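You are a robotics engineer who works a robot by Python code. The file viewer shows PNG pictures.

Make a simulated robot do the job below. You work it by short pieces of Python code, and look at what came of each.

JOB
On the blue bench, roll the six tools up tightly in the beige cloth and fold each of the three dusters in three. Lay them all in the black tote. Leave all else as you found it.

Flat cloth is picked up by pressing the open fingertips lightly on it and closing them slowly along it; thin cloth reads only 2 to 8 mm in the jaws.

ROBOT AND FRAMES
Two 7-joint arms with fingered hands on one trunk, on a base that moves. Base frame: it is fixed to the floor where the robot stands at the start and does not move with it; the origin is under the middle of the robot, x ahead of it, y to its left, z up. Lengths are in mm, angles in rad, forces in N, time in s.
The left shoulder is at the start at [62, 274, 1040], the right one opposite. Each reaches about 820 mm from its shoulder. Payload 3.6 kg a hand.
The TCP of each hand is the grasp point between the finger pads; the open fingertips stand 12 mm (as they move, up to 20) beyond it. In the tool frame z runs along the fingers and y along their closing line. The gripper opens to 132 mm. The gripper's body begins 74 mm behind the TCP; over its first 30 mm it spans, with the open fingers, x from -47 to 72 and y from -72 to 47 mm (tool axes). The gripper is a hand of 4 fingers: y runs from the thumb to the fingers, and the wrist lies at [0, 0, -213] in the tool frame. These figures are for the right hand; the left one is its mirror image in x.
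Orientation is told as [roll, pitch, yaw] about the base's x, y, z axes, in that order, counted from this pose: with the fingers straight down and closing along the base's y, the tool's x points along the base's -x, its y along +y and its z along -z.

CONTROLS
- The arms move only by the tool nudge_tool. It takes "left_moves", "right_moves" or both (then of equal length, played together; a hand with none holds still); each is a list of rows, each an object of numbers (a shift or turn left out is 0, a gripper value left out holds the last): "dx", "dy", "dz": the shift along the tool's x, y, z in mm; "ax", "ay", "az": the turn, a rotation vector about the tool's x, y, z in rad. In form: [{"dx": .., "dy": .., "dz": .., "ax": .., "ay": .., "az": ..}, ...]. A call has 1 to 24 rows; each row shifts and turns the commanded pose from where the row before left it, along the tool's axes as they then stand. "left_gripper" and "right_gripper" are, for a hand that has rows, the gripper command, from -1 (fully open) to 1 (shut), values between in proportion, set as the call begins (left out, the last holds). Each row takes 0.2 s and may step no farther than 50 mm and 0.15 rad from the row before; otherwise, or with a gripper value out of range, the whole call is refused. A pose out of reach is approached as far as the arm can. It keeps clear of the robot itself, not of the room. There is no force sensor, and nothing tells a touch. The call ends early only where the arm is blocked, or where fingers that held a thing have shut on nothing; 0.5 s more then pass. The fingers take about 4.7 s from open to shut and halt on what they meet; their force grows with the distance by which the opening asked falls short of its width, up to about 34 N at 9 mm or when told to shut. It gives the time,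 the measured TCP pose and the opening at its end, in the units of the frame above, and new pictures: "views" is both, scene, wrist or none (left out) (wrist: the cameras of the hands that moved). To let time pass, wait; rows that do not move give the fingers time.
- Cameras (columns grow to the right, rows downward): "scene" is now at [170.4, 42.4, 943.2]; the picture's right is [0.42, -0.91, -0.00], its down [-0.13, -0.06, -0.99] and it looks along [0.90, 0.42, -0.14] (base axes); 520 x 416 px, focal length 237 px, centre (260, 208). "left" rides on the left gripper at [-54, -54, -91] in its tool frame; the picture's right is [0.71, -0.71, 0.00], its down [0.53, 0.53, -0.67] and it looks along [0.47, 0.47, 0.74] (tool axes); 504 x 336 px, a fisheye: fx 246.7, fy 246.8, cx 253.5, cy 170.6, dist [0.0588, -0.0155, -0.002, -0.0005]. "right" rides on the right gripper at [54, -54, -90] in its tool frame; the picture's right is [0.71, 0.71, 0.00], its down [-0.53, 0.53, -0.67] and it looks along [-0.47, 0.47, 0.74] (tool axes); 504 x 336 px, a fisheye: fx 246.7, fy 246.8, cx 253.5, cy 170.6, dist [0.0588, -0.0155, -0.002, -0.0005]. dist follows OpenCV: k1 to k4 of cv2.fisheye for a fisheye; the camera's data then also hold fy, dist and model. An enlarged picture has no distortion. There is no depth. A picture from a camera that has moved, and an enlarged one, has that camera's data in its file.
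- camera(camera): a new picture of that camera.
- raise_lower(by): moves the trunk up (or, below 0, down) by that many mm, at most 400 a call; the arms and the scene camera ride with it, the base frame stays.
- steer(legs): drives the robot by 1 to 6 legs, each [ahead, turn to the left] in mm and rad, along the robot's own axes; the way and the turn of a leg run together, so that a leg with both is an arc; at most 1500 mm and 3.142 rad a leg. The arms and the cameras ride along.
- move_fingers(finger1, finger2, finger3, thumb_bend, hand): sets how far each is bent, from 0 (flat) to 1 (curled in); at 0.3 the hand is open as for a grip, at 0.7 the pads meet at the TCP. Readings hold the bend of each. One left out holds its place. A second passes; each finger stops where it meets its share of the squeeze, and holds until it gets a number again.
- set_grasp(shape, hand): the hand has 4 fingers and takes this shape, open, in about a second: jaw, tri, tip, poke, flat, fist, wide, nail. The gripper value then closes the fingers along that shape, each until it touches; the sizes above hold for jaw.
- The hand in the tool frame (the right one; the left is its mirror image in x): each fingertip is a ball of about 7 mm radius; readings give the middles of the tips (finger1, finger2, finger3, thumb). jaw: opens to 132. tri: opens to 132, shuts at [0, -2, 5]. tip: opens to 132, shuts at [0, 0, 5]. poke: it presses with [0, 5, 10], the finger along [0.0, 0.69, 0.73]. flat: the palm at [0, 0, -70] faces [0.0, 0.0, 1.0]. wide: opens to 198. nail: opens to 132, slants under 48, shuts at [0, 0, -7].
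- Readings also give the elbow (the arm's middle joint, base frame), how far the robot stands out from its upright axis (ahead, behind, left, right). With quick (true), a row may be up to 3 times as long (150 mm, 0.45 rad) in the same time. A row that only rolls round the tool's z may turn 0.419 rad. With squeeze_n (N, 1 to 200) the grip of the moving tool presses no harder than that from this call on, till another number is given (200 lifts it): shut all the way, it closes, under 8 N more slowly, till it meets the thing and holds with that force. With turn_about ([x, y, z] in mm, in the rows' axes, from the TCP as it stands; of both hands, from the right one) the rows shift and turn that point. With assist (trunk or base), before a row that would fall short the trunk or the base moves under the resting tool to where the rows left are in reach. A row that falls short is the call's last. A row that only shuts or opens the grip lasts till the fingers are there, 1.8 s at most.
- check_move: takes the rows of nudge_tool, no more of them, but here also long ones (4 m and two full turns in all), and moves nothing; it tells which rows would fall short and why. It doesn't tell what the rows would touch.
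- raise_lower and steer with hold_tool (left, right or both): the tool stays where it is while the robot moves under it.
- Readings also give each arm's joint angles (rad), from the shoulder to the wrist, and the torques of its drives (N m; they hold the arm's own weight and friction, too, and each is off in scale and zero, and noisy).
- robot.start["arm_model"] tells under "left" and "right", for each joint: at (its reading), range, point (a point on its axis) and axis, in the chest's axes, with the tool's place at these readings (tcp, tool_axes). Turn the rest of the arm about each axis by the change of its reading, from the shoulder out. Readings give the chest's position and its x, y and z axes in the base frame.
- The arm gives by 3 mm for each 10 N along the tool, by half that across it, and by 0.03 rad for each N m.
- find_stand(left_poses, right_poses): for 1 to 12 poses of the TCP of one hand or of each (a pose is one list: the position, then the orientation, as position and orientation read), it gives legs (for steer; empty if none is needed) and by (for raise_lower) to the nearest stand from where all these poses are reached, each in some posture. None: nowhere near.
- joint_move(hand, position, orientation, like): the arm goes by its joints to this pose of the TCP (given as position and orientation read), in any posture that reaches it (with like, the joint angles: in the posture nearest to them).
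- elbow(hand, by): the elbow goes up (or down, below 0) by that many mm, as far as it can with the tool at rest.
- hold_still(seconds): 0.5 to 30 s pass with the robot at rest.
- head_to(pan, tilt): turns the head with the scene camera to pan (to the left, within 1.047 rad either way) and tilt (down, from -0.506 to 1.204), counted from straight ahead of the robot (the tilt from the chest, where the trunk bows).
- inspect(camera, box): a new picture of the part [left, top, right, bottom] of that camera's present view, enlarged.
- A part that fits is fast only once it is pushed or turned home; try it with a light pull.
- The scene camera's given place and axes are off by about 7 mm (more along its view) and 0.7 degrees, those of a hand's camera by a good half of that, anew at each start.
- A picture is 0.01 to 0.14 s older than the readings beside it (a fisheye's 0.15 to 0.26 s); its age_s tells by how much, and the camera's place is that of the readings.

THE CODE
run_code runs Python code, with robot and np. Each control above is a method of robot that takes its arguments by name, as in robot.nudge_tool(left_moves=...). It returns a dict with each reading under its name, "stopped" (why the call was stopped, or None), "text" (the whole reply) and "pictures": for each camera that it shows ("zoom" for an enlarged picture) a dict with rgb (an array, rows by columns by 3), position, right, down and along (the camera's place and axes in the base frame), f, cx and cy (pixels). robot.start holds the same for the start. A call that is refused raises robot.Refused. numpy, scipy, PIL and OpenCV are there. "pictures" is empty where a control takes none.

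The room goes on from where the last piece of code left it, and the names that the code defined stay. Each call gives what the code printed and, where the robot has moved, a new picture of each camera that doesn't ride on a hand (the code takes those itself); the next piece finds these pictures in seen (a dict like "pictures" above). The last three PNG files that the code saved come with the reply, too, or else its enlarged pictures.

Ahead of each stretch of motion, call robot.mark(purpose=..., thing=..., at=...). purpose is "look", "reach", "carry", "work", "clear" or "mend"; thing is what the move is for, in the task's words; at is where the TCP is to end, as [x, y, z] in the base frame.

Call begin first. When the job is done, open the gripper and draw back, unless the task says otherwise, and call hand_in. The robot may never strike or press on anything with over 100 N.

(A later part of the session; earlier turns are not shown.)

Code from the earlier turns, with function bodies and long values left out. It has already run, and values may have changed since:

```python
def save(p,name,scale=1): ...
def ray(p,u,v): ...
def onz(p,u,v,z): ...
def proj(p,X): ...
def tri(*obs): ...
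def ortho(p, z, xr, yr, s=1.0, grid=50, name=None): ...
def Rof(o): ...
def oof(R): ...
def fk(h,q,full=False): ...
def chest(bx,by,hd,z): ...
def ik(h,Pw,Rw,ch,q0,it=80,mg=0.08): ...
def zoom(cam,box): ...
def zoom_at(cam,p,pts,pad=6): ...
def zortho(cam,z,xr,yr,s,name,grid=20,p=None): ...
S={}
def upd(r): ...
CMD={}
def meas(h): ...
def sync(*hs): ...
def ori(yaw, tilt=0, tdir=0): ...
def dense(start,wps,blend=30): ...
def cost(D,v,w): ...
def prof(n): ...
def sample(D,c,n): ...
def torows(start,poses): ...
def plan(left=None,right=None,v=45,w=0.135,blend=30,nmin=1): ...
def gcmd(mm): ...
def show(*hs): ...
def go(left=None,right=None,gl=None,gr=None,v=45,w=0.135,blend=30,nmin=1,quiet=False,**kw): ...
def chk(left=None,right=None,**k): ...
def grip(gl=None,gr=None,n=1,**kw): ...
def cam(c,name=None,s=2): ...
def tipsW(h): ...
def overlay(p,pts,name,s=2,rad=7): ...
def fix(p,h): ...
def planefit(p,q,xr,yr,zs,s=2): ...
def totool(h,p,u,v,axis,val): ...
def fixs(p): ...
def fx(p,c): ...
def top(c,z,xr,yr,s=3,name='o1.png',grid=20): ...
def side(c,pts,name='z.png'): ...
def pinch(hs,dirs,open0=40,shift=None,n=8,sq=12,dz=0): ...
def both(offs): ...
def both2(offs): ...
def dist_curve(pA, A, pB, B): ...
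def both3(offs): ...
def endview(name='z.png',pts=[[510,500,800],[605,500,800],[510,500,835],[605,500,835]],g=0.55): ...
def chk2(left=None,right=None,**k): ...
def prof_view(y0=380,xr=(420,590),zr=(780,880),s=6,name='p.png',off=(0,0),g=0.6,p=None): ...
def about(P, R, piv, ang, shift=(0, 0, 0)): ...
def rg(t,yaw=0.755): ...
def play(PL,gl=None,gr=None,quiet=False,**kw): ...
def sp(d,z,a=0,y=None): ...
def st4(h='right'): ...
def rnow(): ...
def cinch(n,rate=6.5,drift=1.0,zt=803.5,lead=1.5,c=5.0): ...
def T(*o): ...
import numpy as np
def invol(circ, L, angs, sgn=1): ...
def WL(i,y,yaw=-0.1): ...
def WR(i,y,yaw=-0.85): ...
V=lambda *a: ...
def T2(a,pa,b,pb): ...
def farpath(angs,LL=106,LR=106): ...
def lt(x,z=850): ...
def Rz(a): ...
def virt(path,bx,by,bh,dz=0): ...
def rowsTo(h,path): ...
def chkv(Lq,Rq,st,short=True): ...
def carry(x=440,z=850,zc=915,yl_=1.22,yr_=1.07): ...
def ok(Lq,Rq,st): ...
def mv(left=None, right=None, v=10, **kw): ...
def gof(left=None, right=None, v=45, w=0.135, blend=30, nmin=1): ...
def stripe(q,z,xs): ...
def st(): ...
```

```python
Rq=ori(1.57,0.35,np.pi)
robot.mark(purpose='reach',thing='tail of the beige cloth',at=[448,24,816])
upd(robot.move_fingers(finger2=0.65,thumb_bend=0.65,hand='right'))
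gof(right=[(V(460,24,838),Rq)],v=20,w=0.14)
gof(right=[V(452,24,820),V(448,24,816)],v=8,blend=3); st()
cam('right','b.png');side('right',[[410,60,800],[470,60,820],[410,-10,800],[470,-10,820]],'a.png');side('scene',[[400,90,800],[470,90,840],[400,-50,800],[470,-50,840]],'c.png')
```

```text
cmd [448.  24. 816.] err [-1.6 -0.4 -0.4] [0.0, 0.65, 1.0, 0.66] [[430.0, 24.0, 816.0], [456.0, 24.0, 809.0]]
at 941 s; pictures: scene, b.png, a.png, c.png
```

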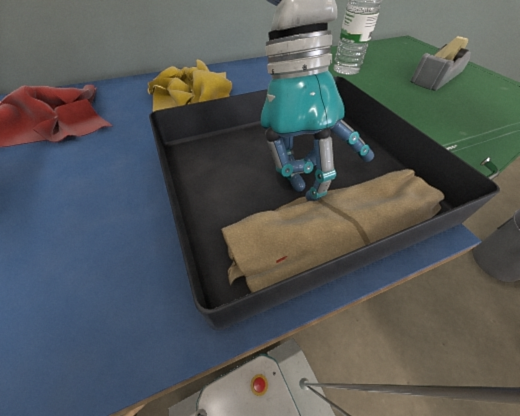

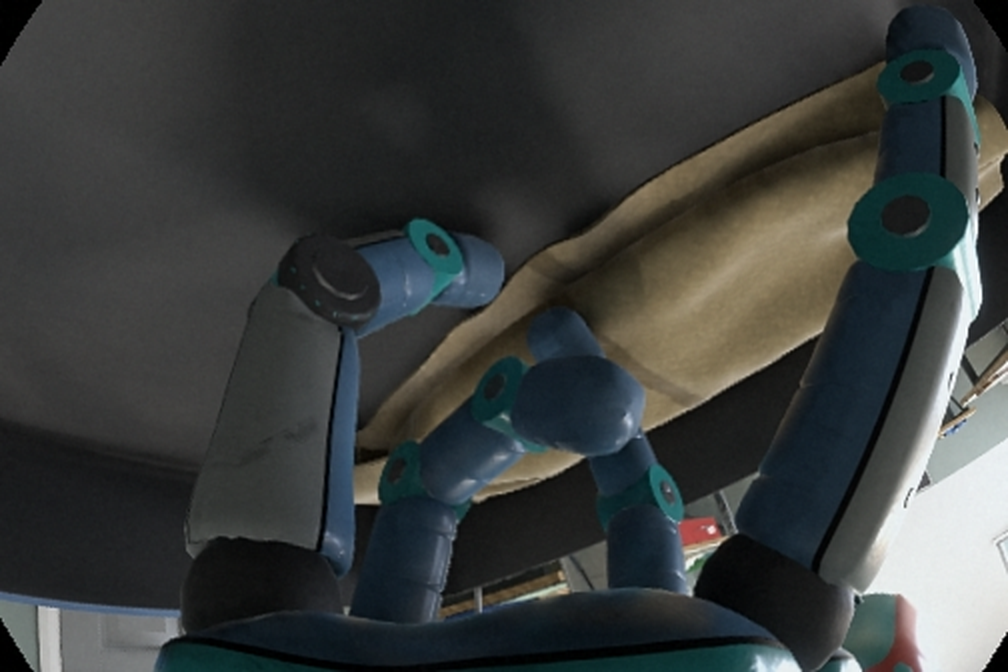

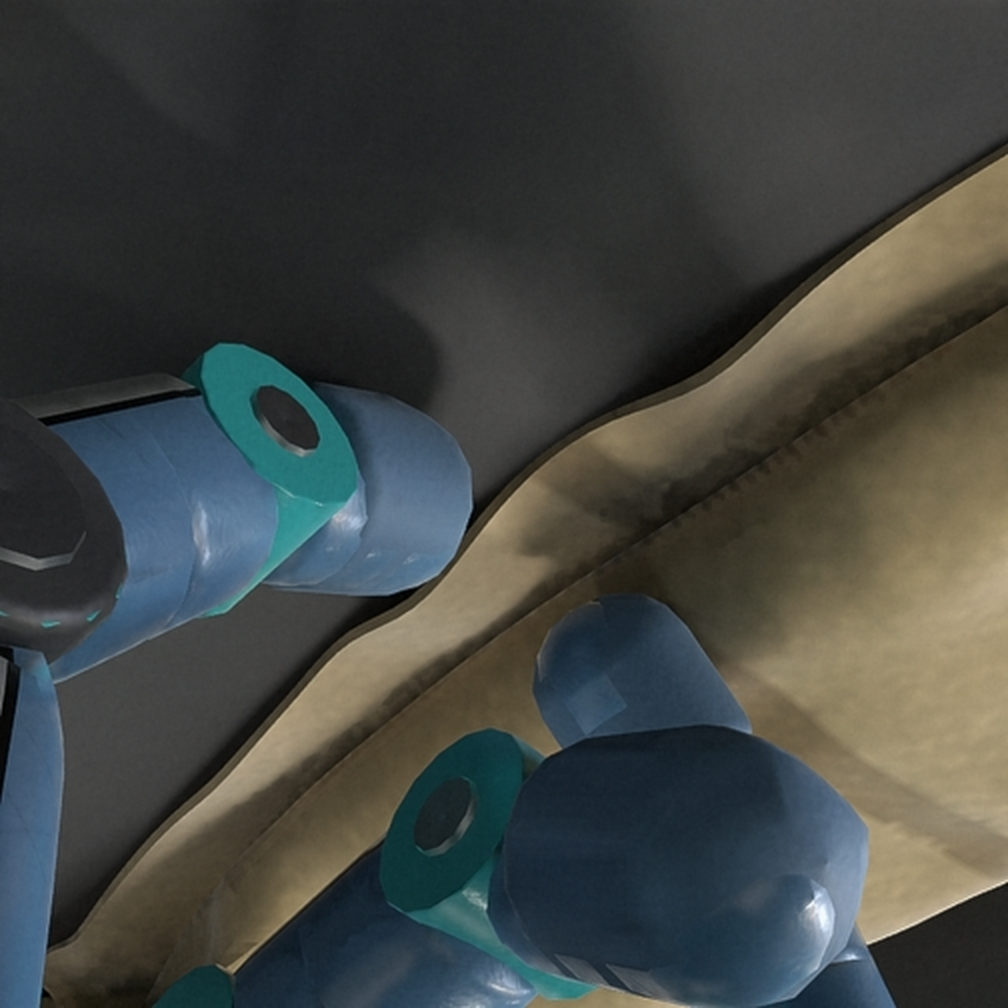

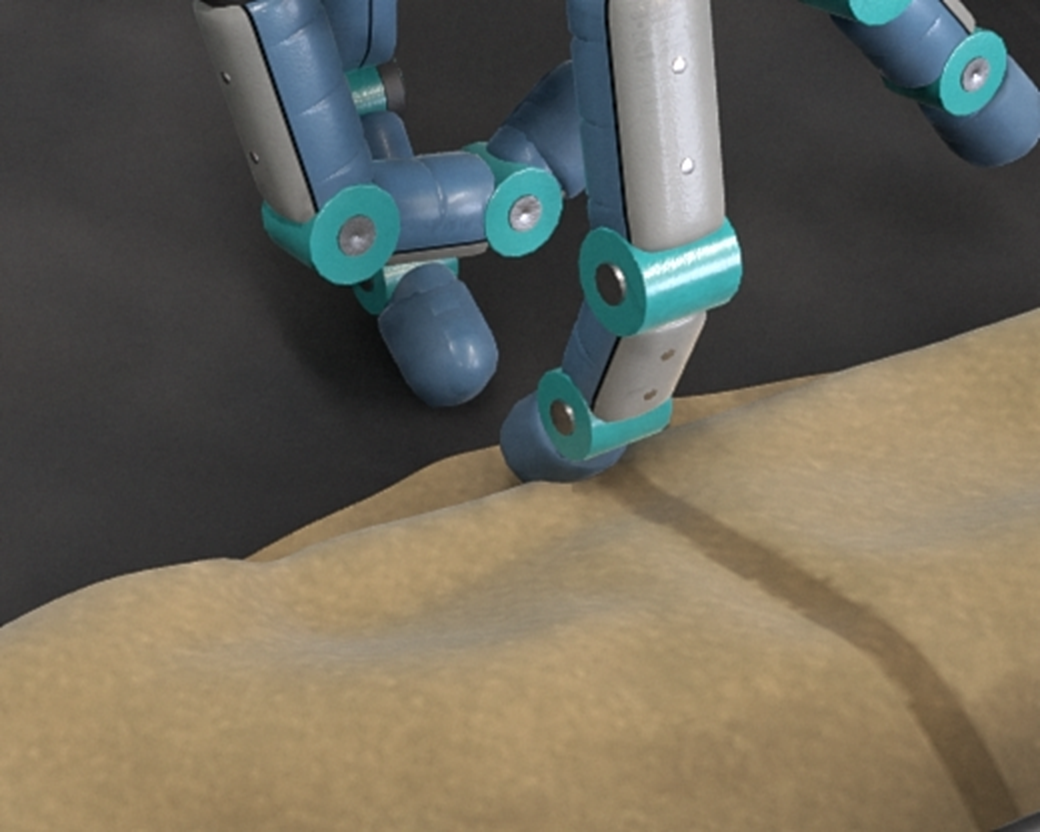

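```python
gof(right=[V(447,24,814),V(435,24,814)],v=4,blend=1); st()
cam('right','b.png');side('right',[[400,60,800],[460,60,820],[400,-10,800],[460,-10,820]],'a.png');side('scene',[[400,90,800],[470,90,840],[400,-50,800],[470,-50,840]],'c.png')
```

```text
cmd [435.  24. 814.] err [-1.2 -0.8 -0.4] [0.0, 0.65, 1.0, 0.66] [[418.0, 23.0, 814.0], [444.0, 23.0, 809.0]]
at 943 s; pictures: scene, b.png, a.png, c.png
```

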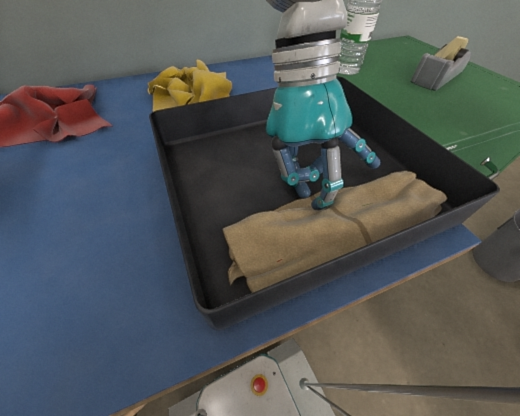

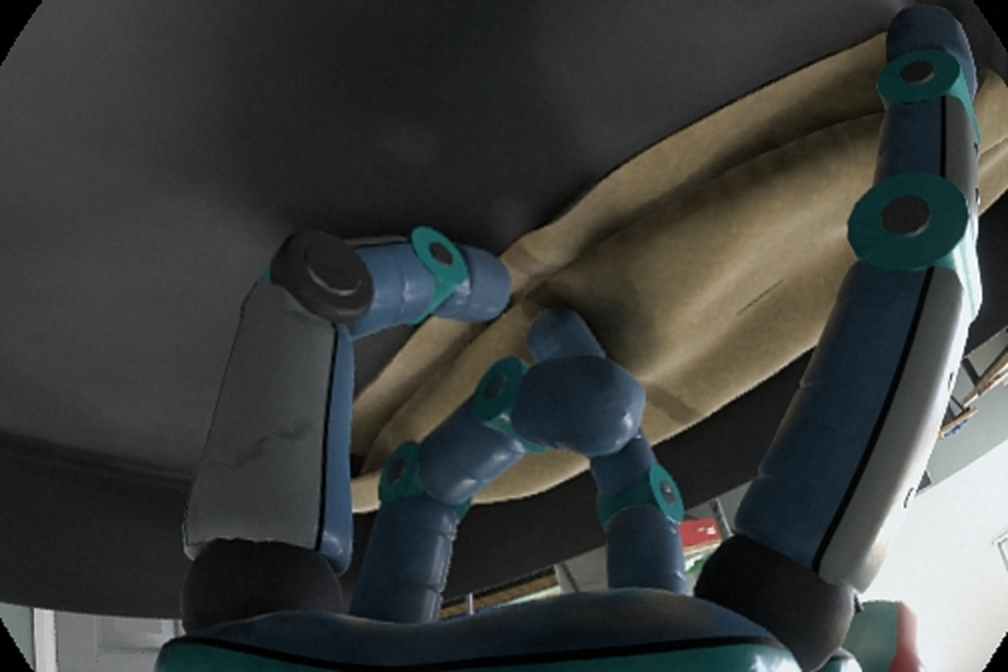

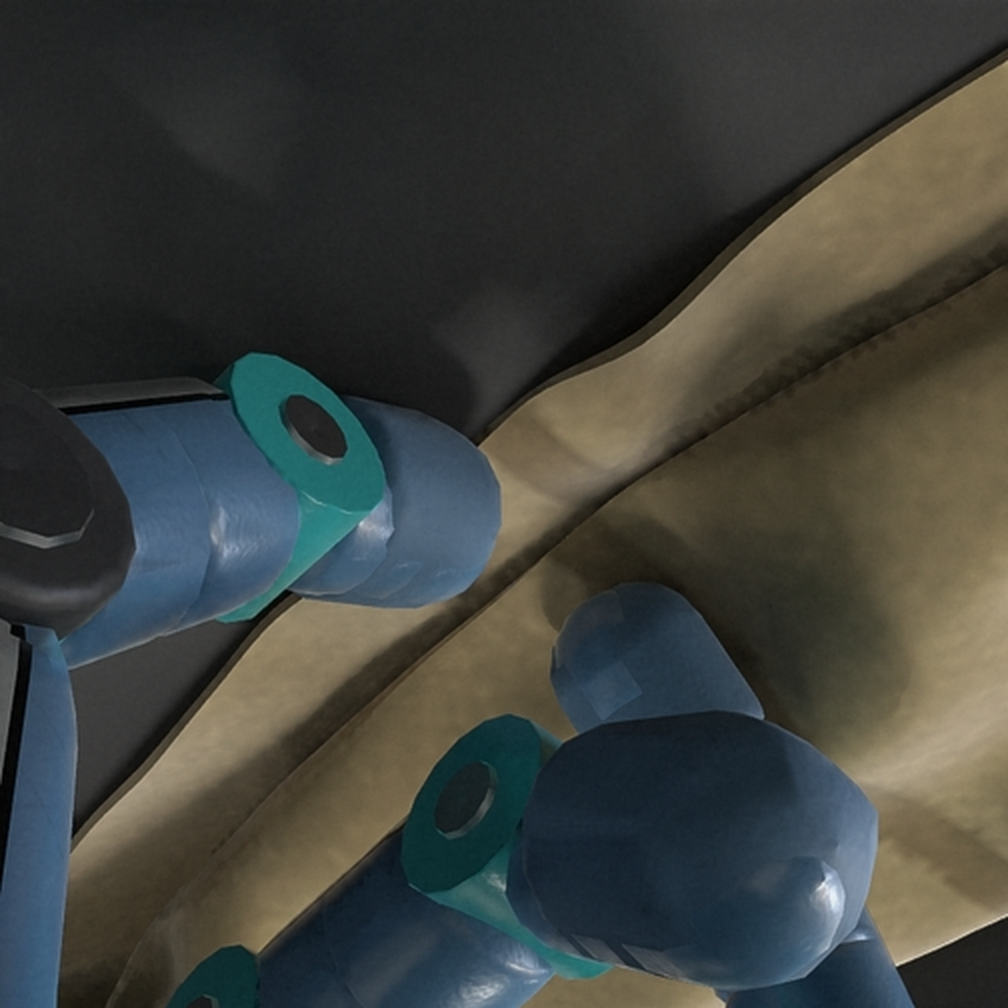

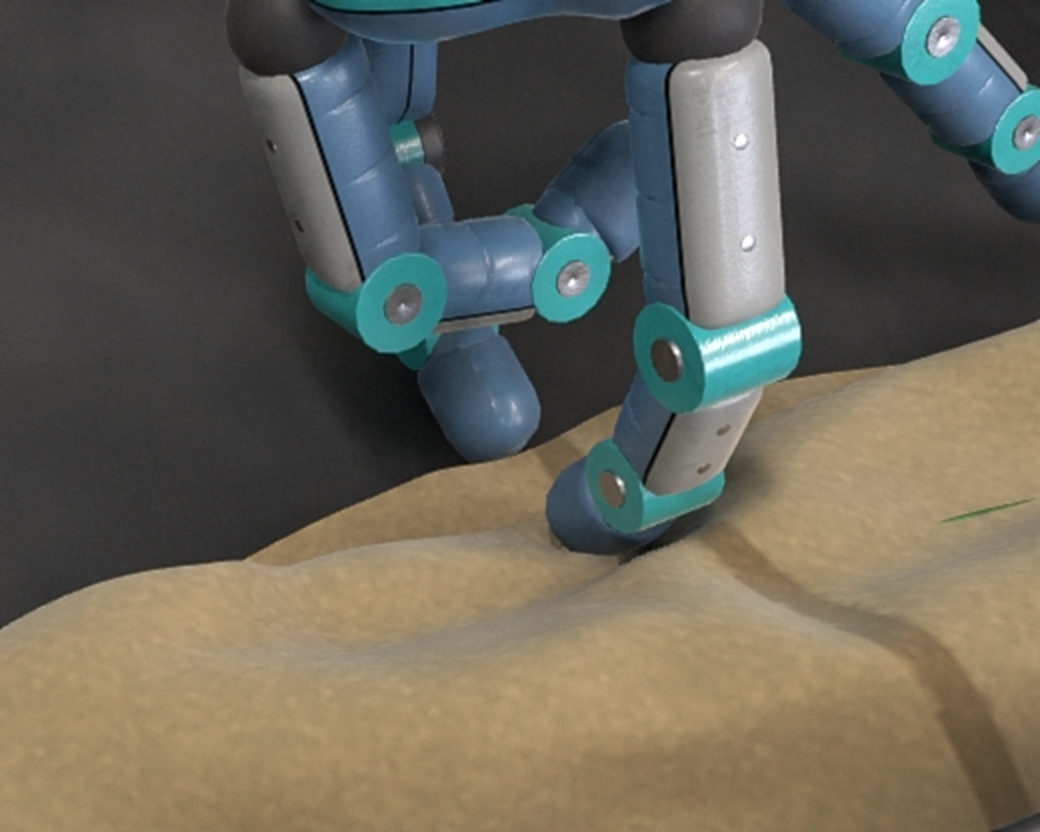

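```python
Rq=ori(1.57,0.18,np.pi)
gof(right=[V(441,20,817),(V(442,16,816),Rq),V(441,16,812.5)],v=5,blend=2); st()
gof(right=[V(428,16,812.5)],v=4); st()
cam('right','b.png');side('right',[[400,50,800],[460,50,820],[400,-20,800],[460,-20,820]],'a.png');side('scene',[[400,90,800],[470,90,840],[400,-50,800],[470,-50,840]],'c.png')
```

```text
cmd [441.   16.  812.5] err [-1.4 -0.9  0. ] [0.0, 0.65, 1.0, 0.66] [[424.0, 15.0, 810.0], [450.0, 15.0, 809.0]]
cmd [428.   16.  812.5] err [-0.9 -0.3  0.1] [0.0, 0.67, 1.0, 0.7] [[413.0, 15.0, 811.0], [438.0, 16.0, 809.0]]
at 945 s; pictures: scene, b.png, a.png, c.png
```

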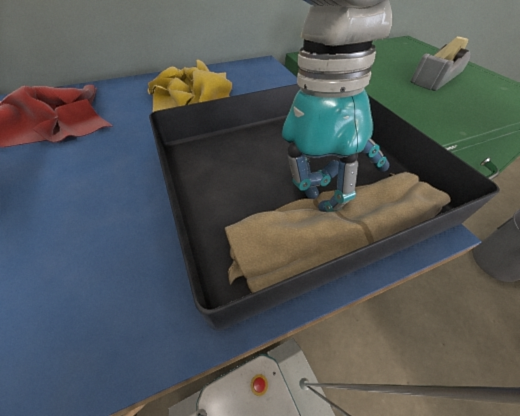

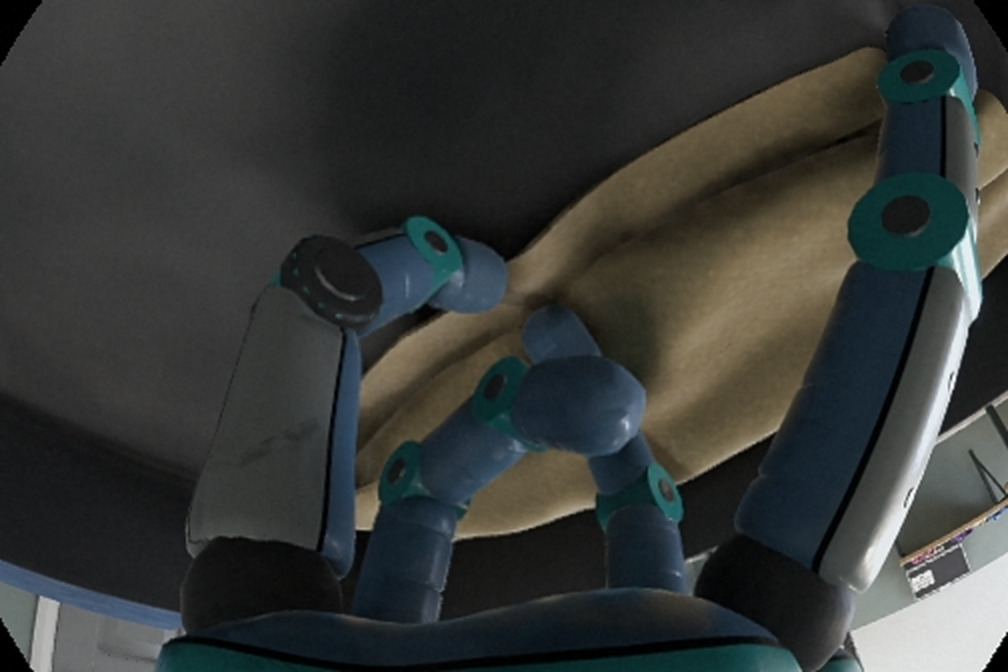

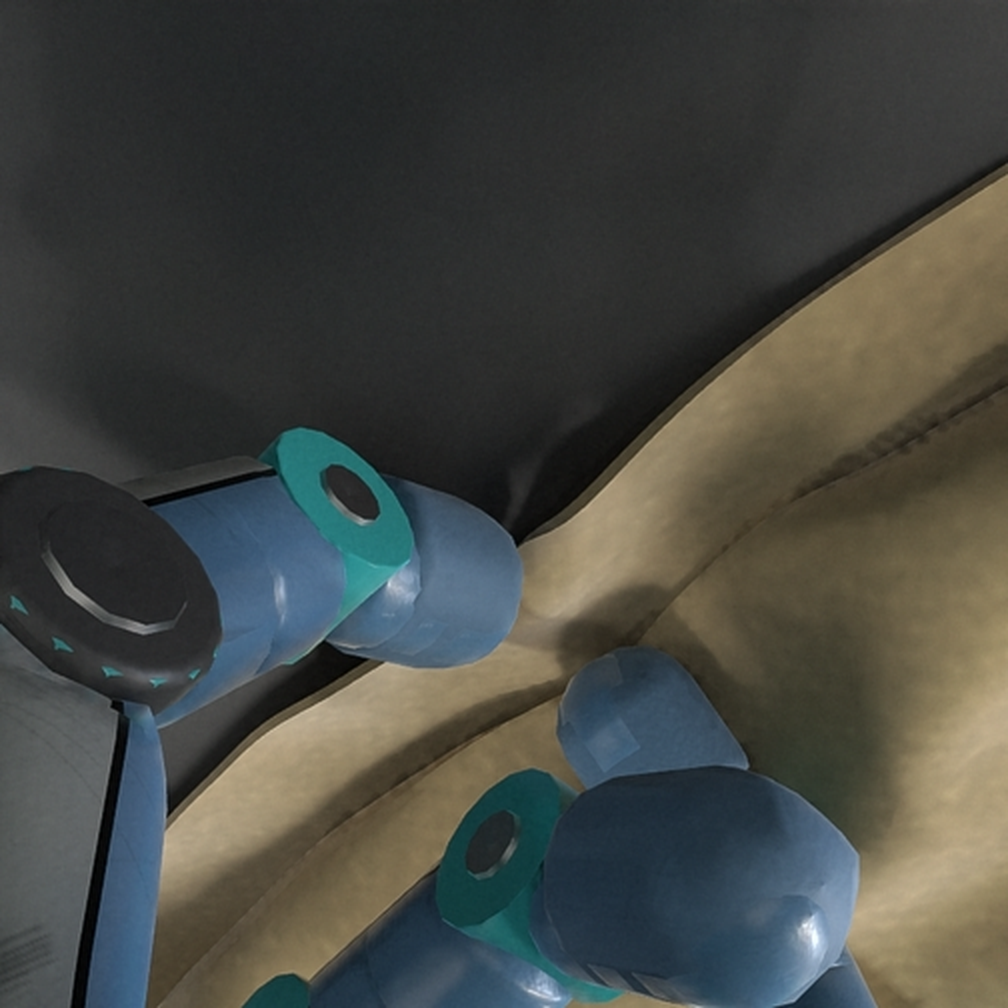

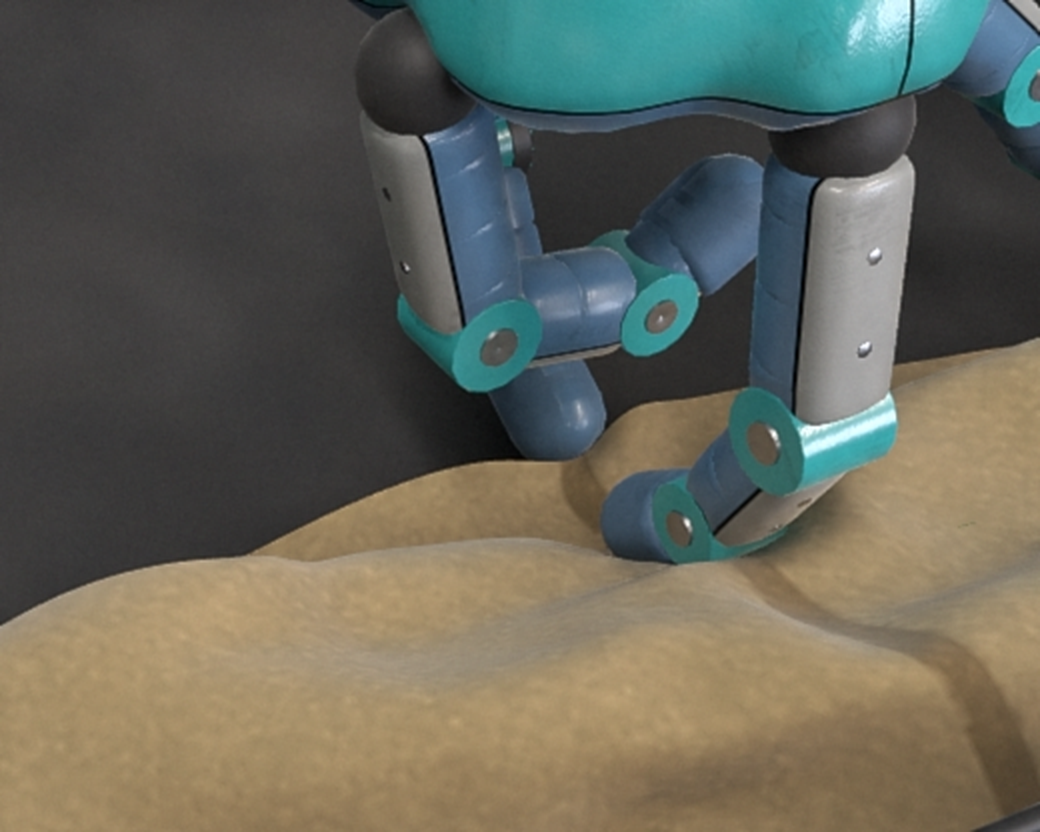

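```python
mv(right=V(424,16,812.5)); st()
upd(robot.move_fingers(finger2=0.76,thumb_bend=0.8,hand='right')); st()
side('right',[[400,50,800],[460,50,820],[400,-20,800],[460,-20,820]],'a.png')
robot.mark(purpose='work',thing='tail of the beige cloth',at=[436,16,826])
gof(right=[V(428,16,820),V(434,16,826)],v=4,blend=2); st()
cam('right','b.png');side('scene',[[400,90,800],[470,90,840],[400,-50,800],[470,-50,840]],'c.png')
```

```text
cmd [424.   16.  812.5] err [-0.7 -0.5  0.4] [0.0, 0.67, 1.0, 0.66] [[411.0, 15.0, 811.0], [434.0, 16.0, 809.0]]
cmd [424.   16.  812.5] err [-1.2 -0.6  0. ] [0.0, 0.7, 1.0, 0.75] [[415.0, 15.0, 811.0], [423.0, 16.0, 812.0]]
cmd [434.  16. 826.] err [-1.7 -0.7  0.1] [0.0, 0.7, 1.0, 0.75] [[424.0, 15.0, 825.0], [432.0, 16.0, 826.0]]
at 949 s; pictures: scene, a.png, b.png, c.png
```

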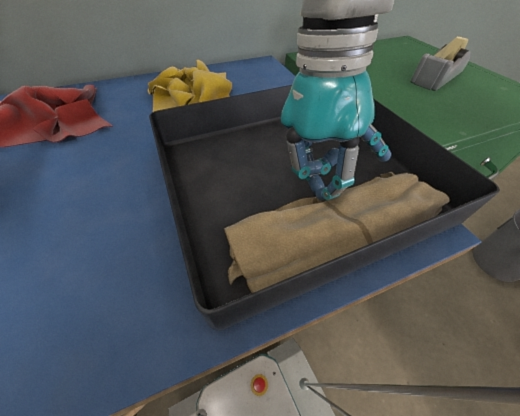

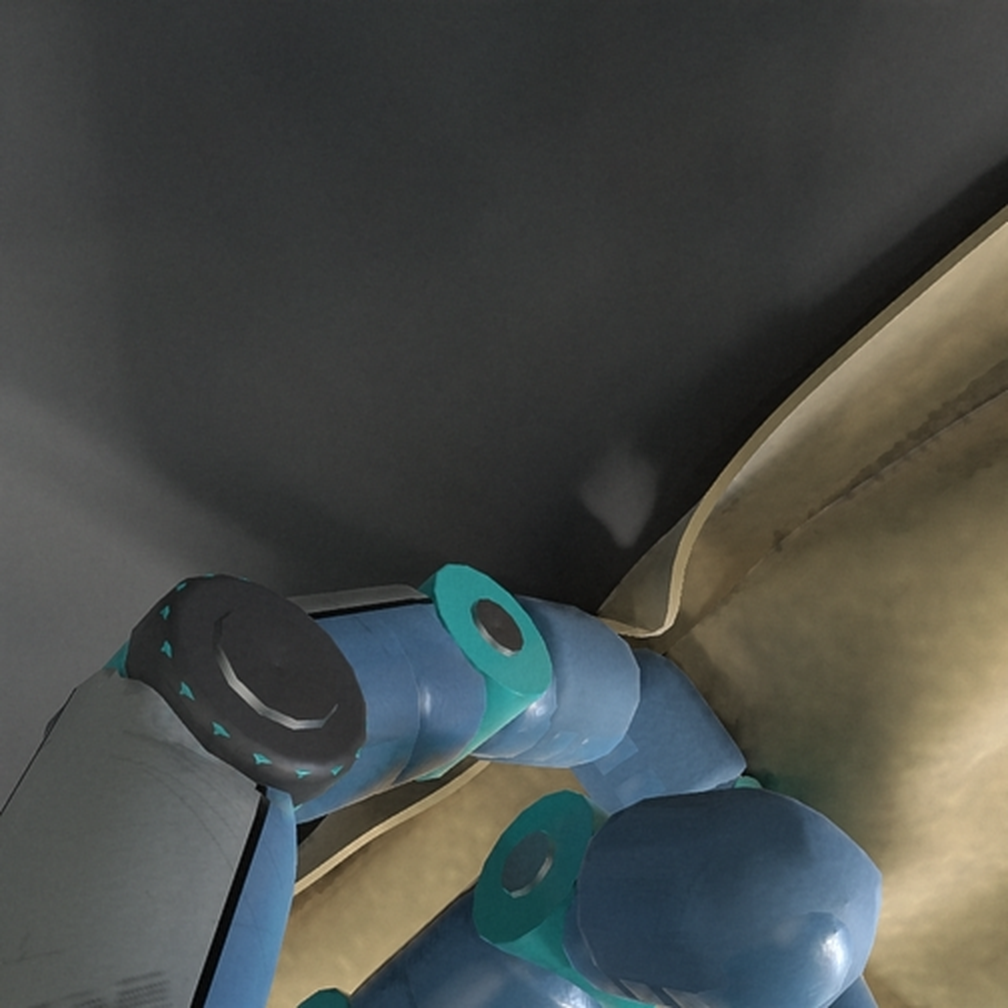

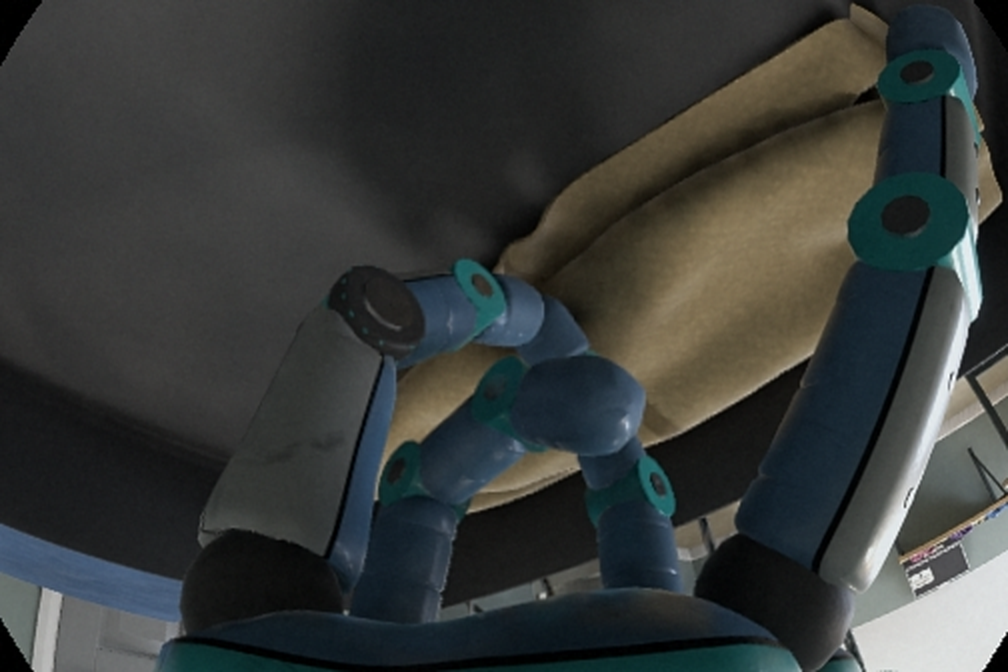

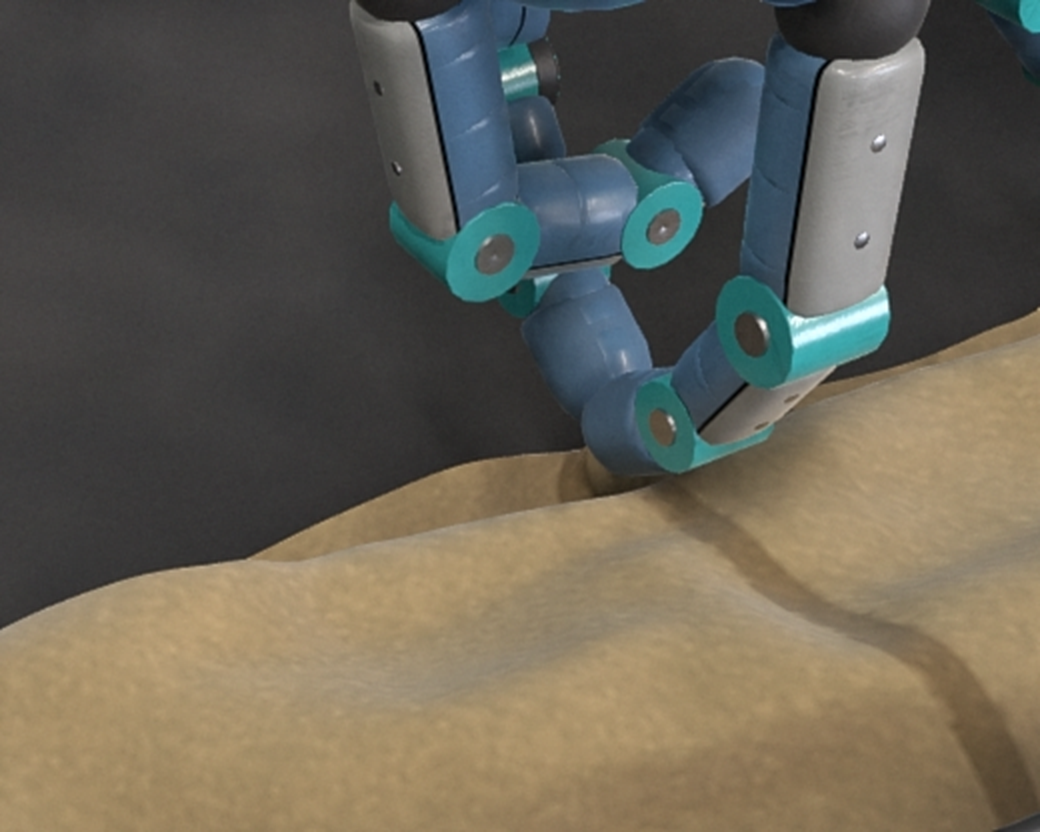

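```python
robot.mark(purpose='mend',thing='tail of the beige cloth',at=[450,16,850])
upd(robot.move_fingers(finger2=0.6,thumb_bend=0.6,hand='right'))
gof(right=[V(450,16,850)],v=10); st()
top('right',803,(340,500),(-130,170),3.2,'a.png',10)
cam('right','b.png');side('scene',[[340,160,800],[500,160,840],[340,-110,800],[500,-110,840]],'c.png')
```

```text
cmd [450.  16. 850.] err [-1.8 -0.8  0.3] [0.0, 0.6, 1.0, 0.6] [[424.0, 15.0, 849.0], [470.0, 15.0, 841.0]]
at 951 s; pictures: scene, a.png, b.png, c.png
```

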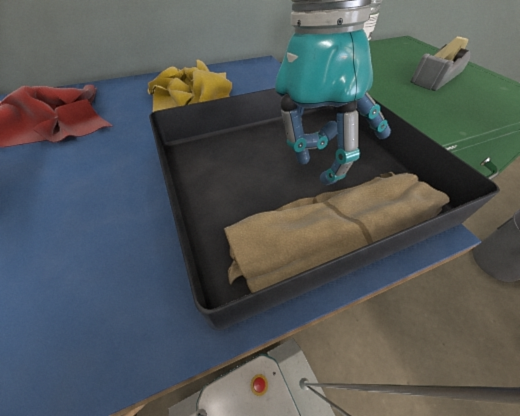

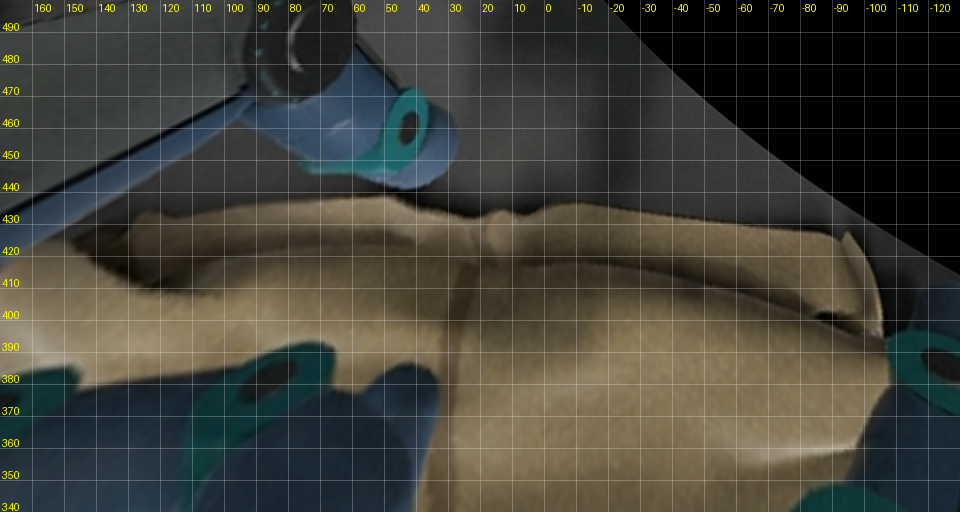

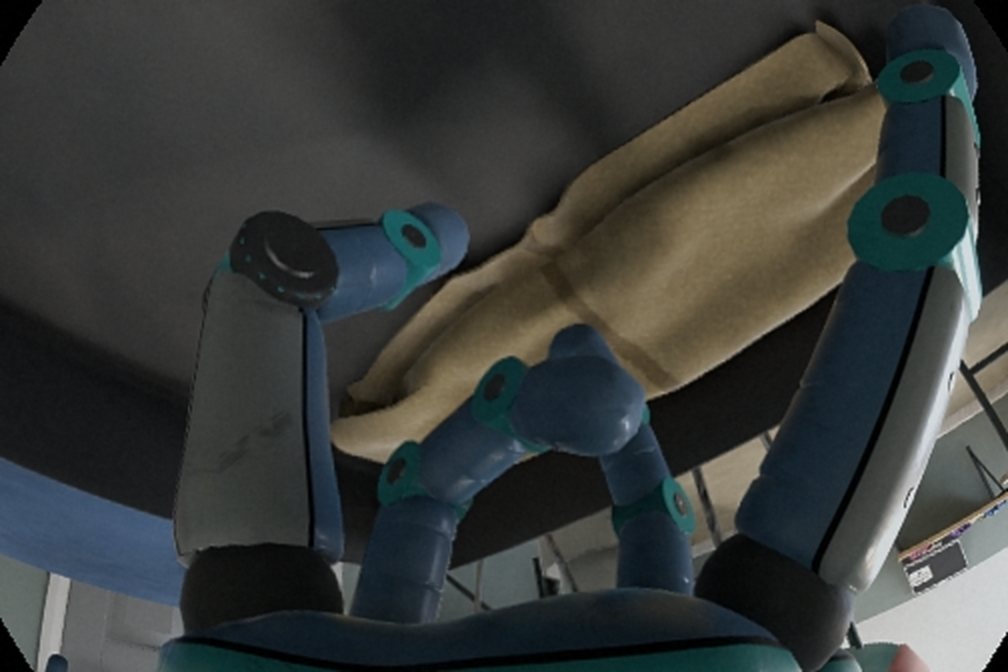

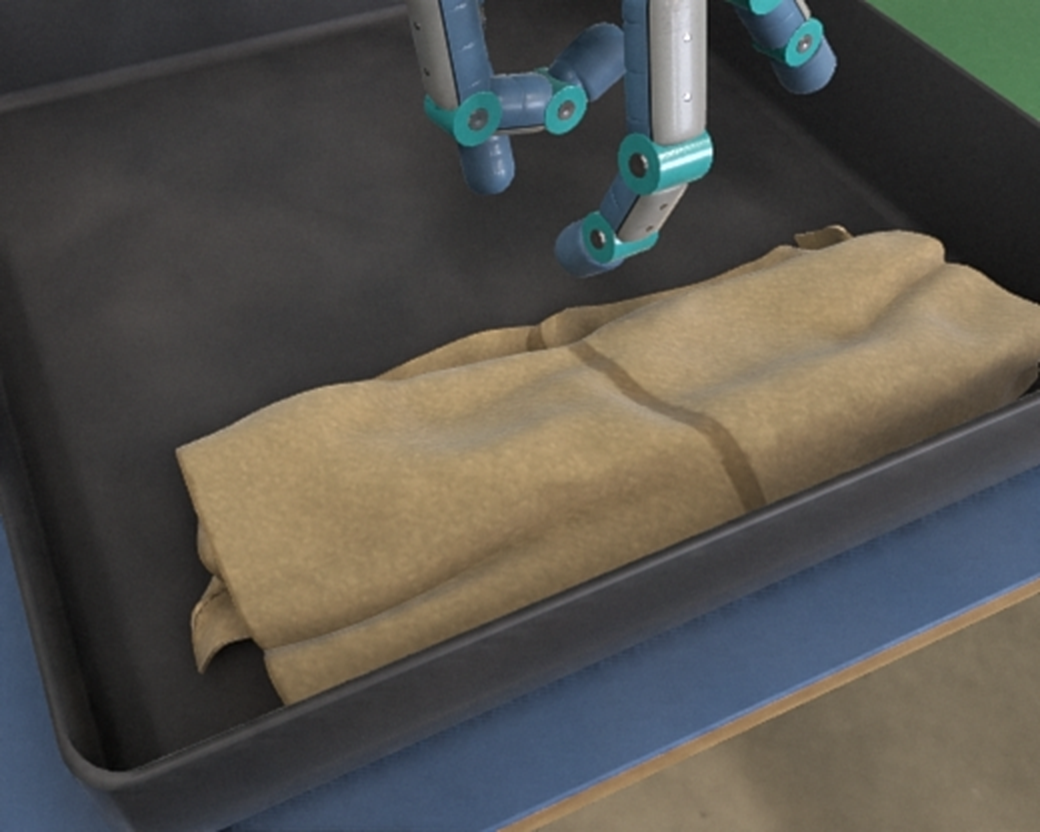

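```python
Rq=ori(1.4,0.06,np.pi)
print(chk2(right=[(V(424,-76,845),Rq),V(422,-76,812)]))
robot.mark(purpose='reach',thing='tail of the beige cloth',at=[422,-76,814])
upd(robot.move_fingers(finger1=0.45,finger3=0.0,finger2=0.63,thumb_bend=0.63,hand='right'))
upd(robot.move_fingers(finger1=1.0,hand='right'))
gof(right=[(V(432,-70,850),Rq)],v=14); st()
top('right',803,(340,500),(-150,100),3.6,'a.png',10)
cam('right','b.png');side('scene',[[340,0,800],[500,0,880],[340,-140,800],[500,-140,880]],'c.png')
```

```text
every row is in reach
cmd [432. -70. 850.] err [-1.4 -0.9 -0.3] [1.0, 0.63, 0.0, 0.64] [[412.0, -67.0, 846.0], [449.0, -75.0, 844.0]]
at 956 s; pictures: scene, a.png, b.png, c.png
```

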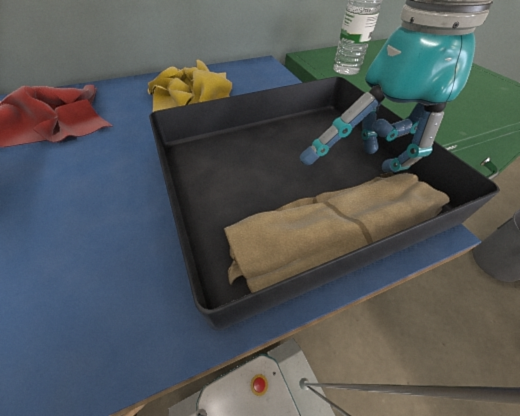

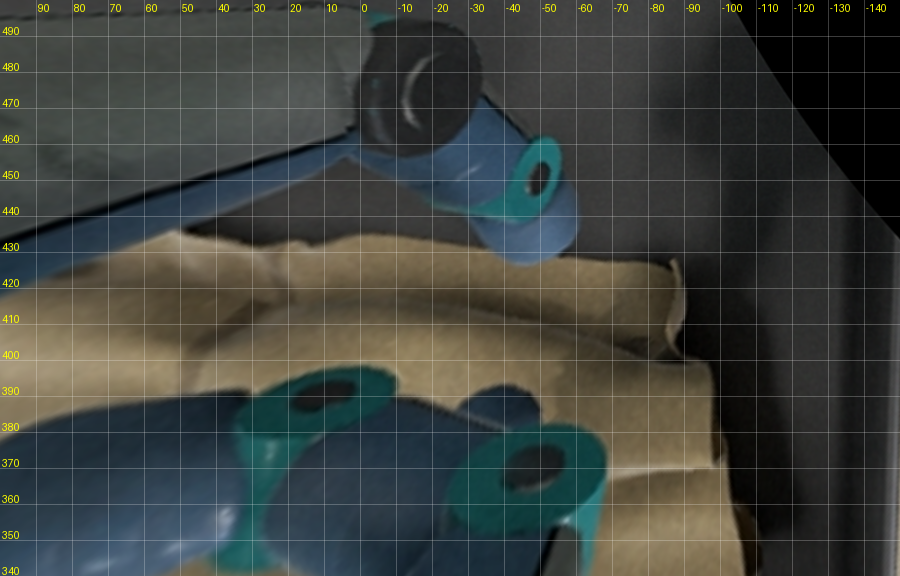

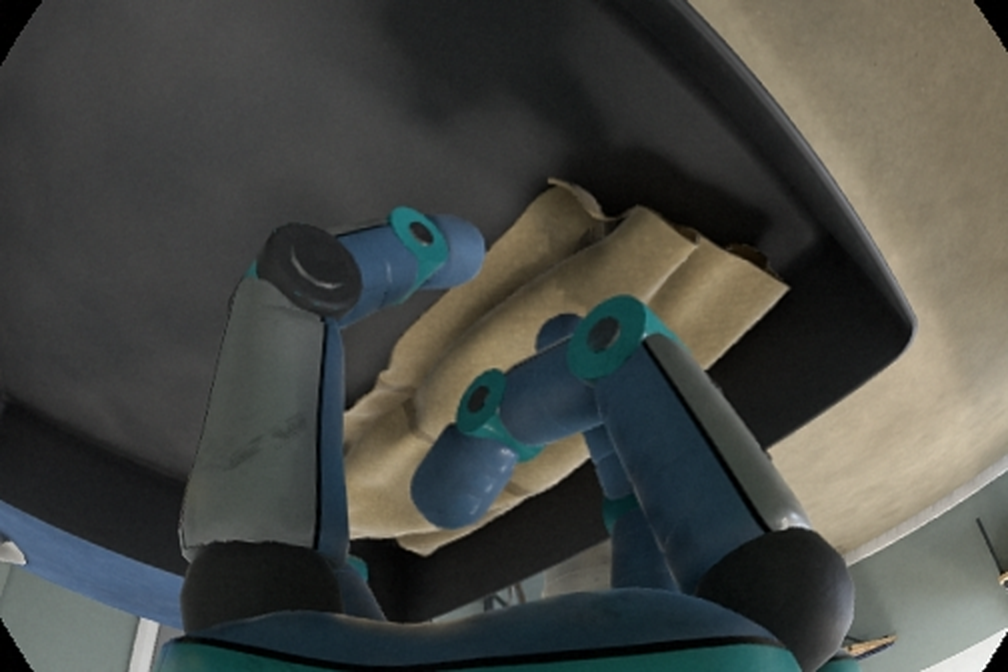

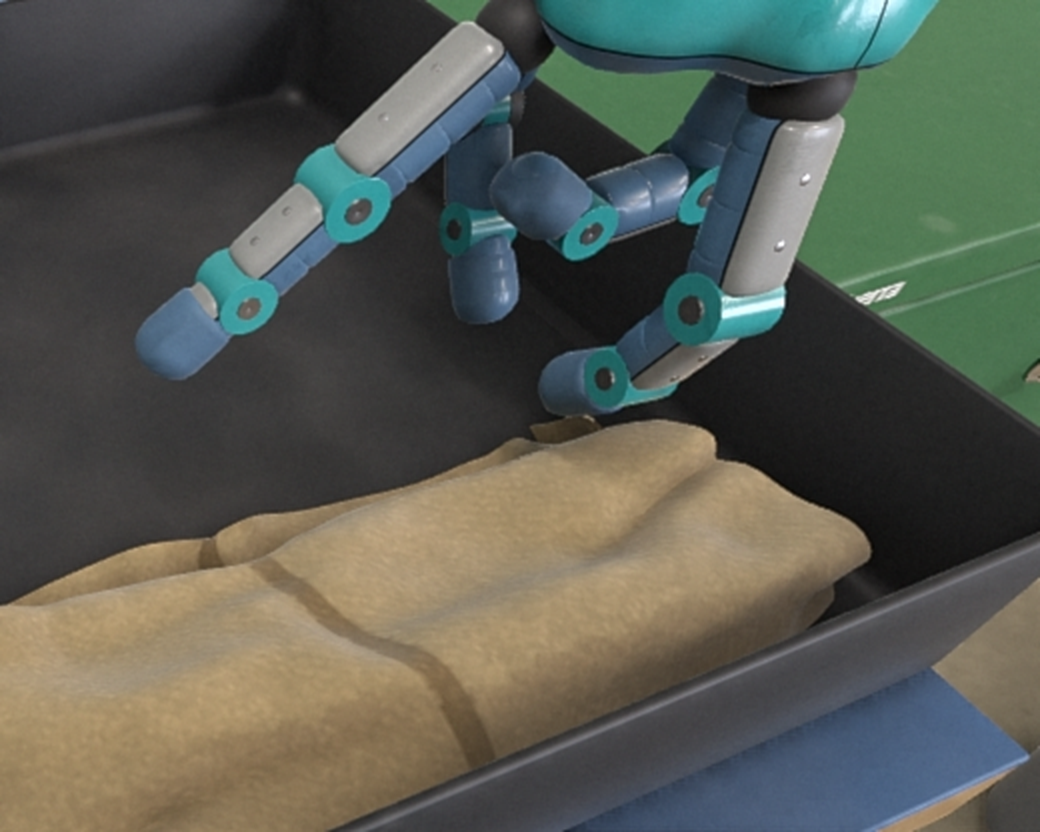

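```python
gof(right=[V(437,-71,818),V(423,-71,816)],v=9,blend=5); st()
mv(right=V(423,-71,811.5)); st()
cam('right','b.png');side('right',[[395,-40,800],[450,-40,820],[395,-100,800],[450,-100,820]],'a.png');side('scene',[[380,0,800],[470,0,860],[380,-140,800],[470,-140,860]],'c.png')
```

```text
cmd [423. -71. 816.] err [-1.3 -1.   0.3] [1.0, 0.63, 0.0, 0.64] [[403.0, -68.0, 813.0], [440.0, -76.0, 810.0]]
cmd [423.  -71.  811.5] err [-1.6 -0.5  2.3] [1.0, 0.64, 0.0, 0.63] [[404.0, -69.0, 810.0], [435.0, -73.0, 812.0]]
at 958 s; pictures: scene, b.png, a.png, c.png
```

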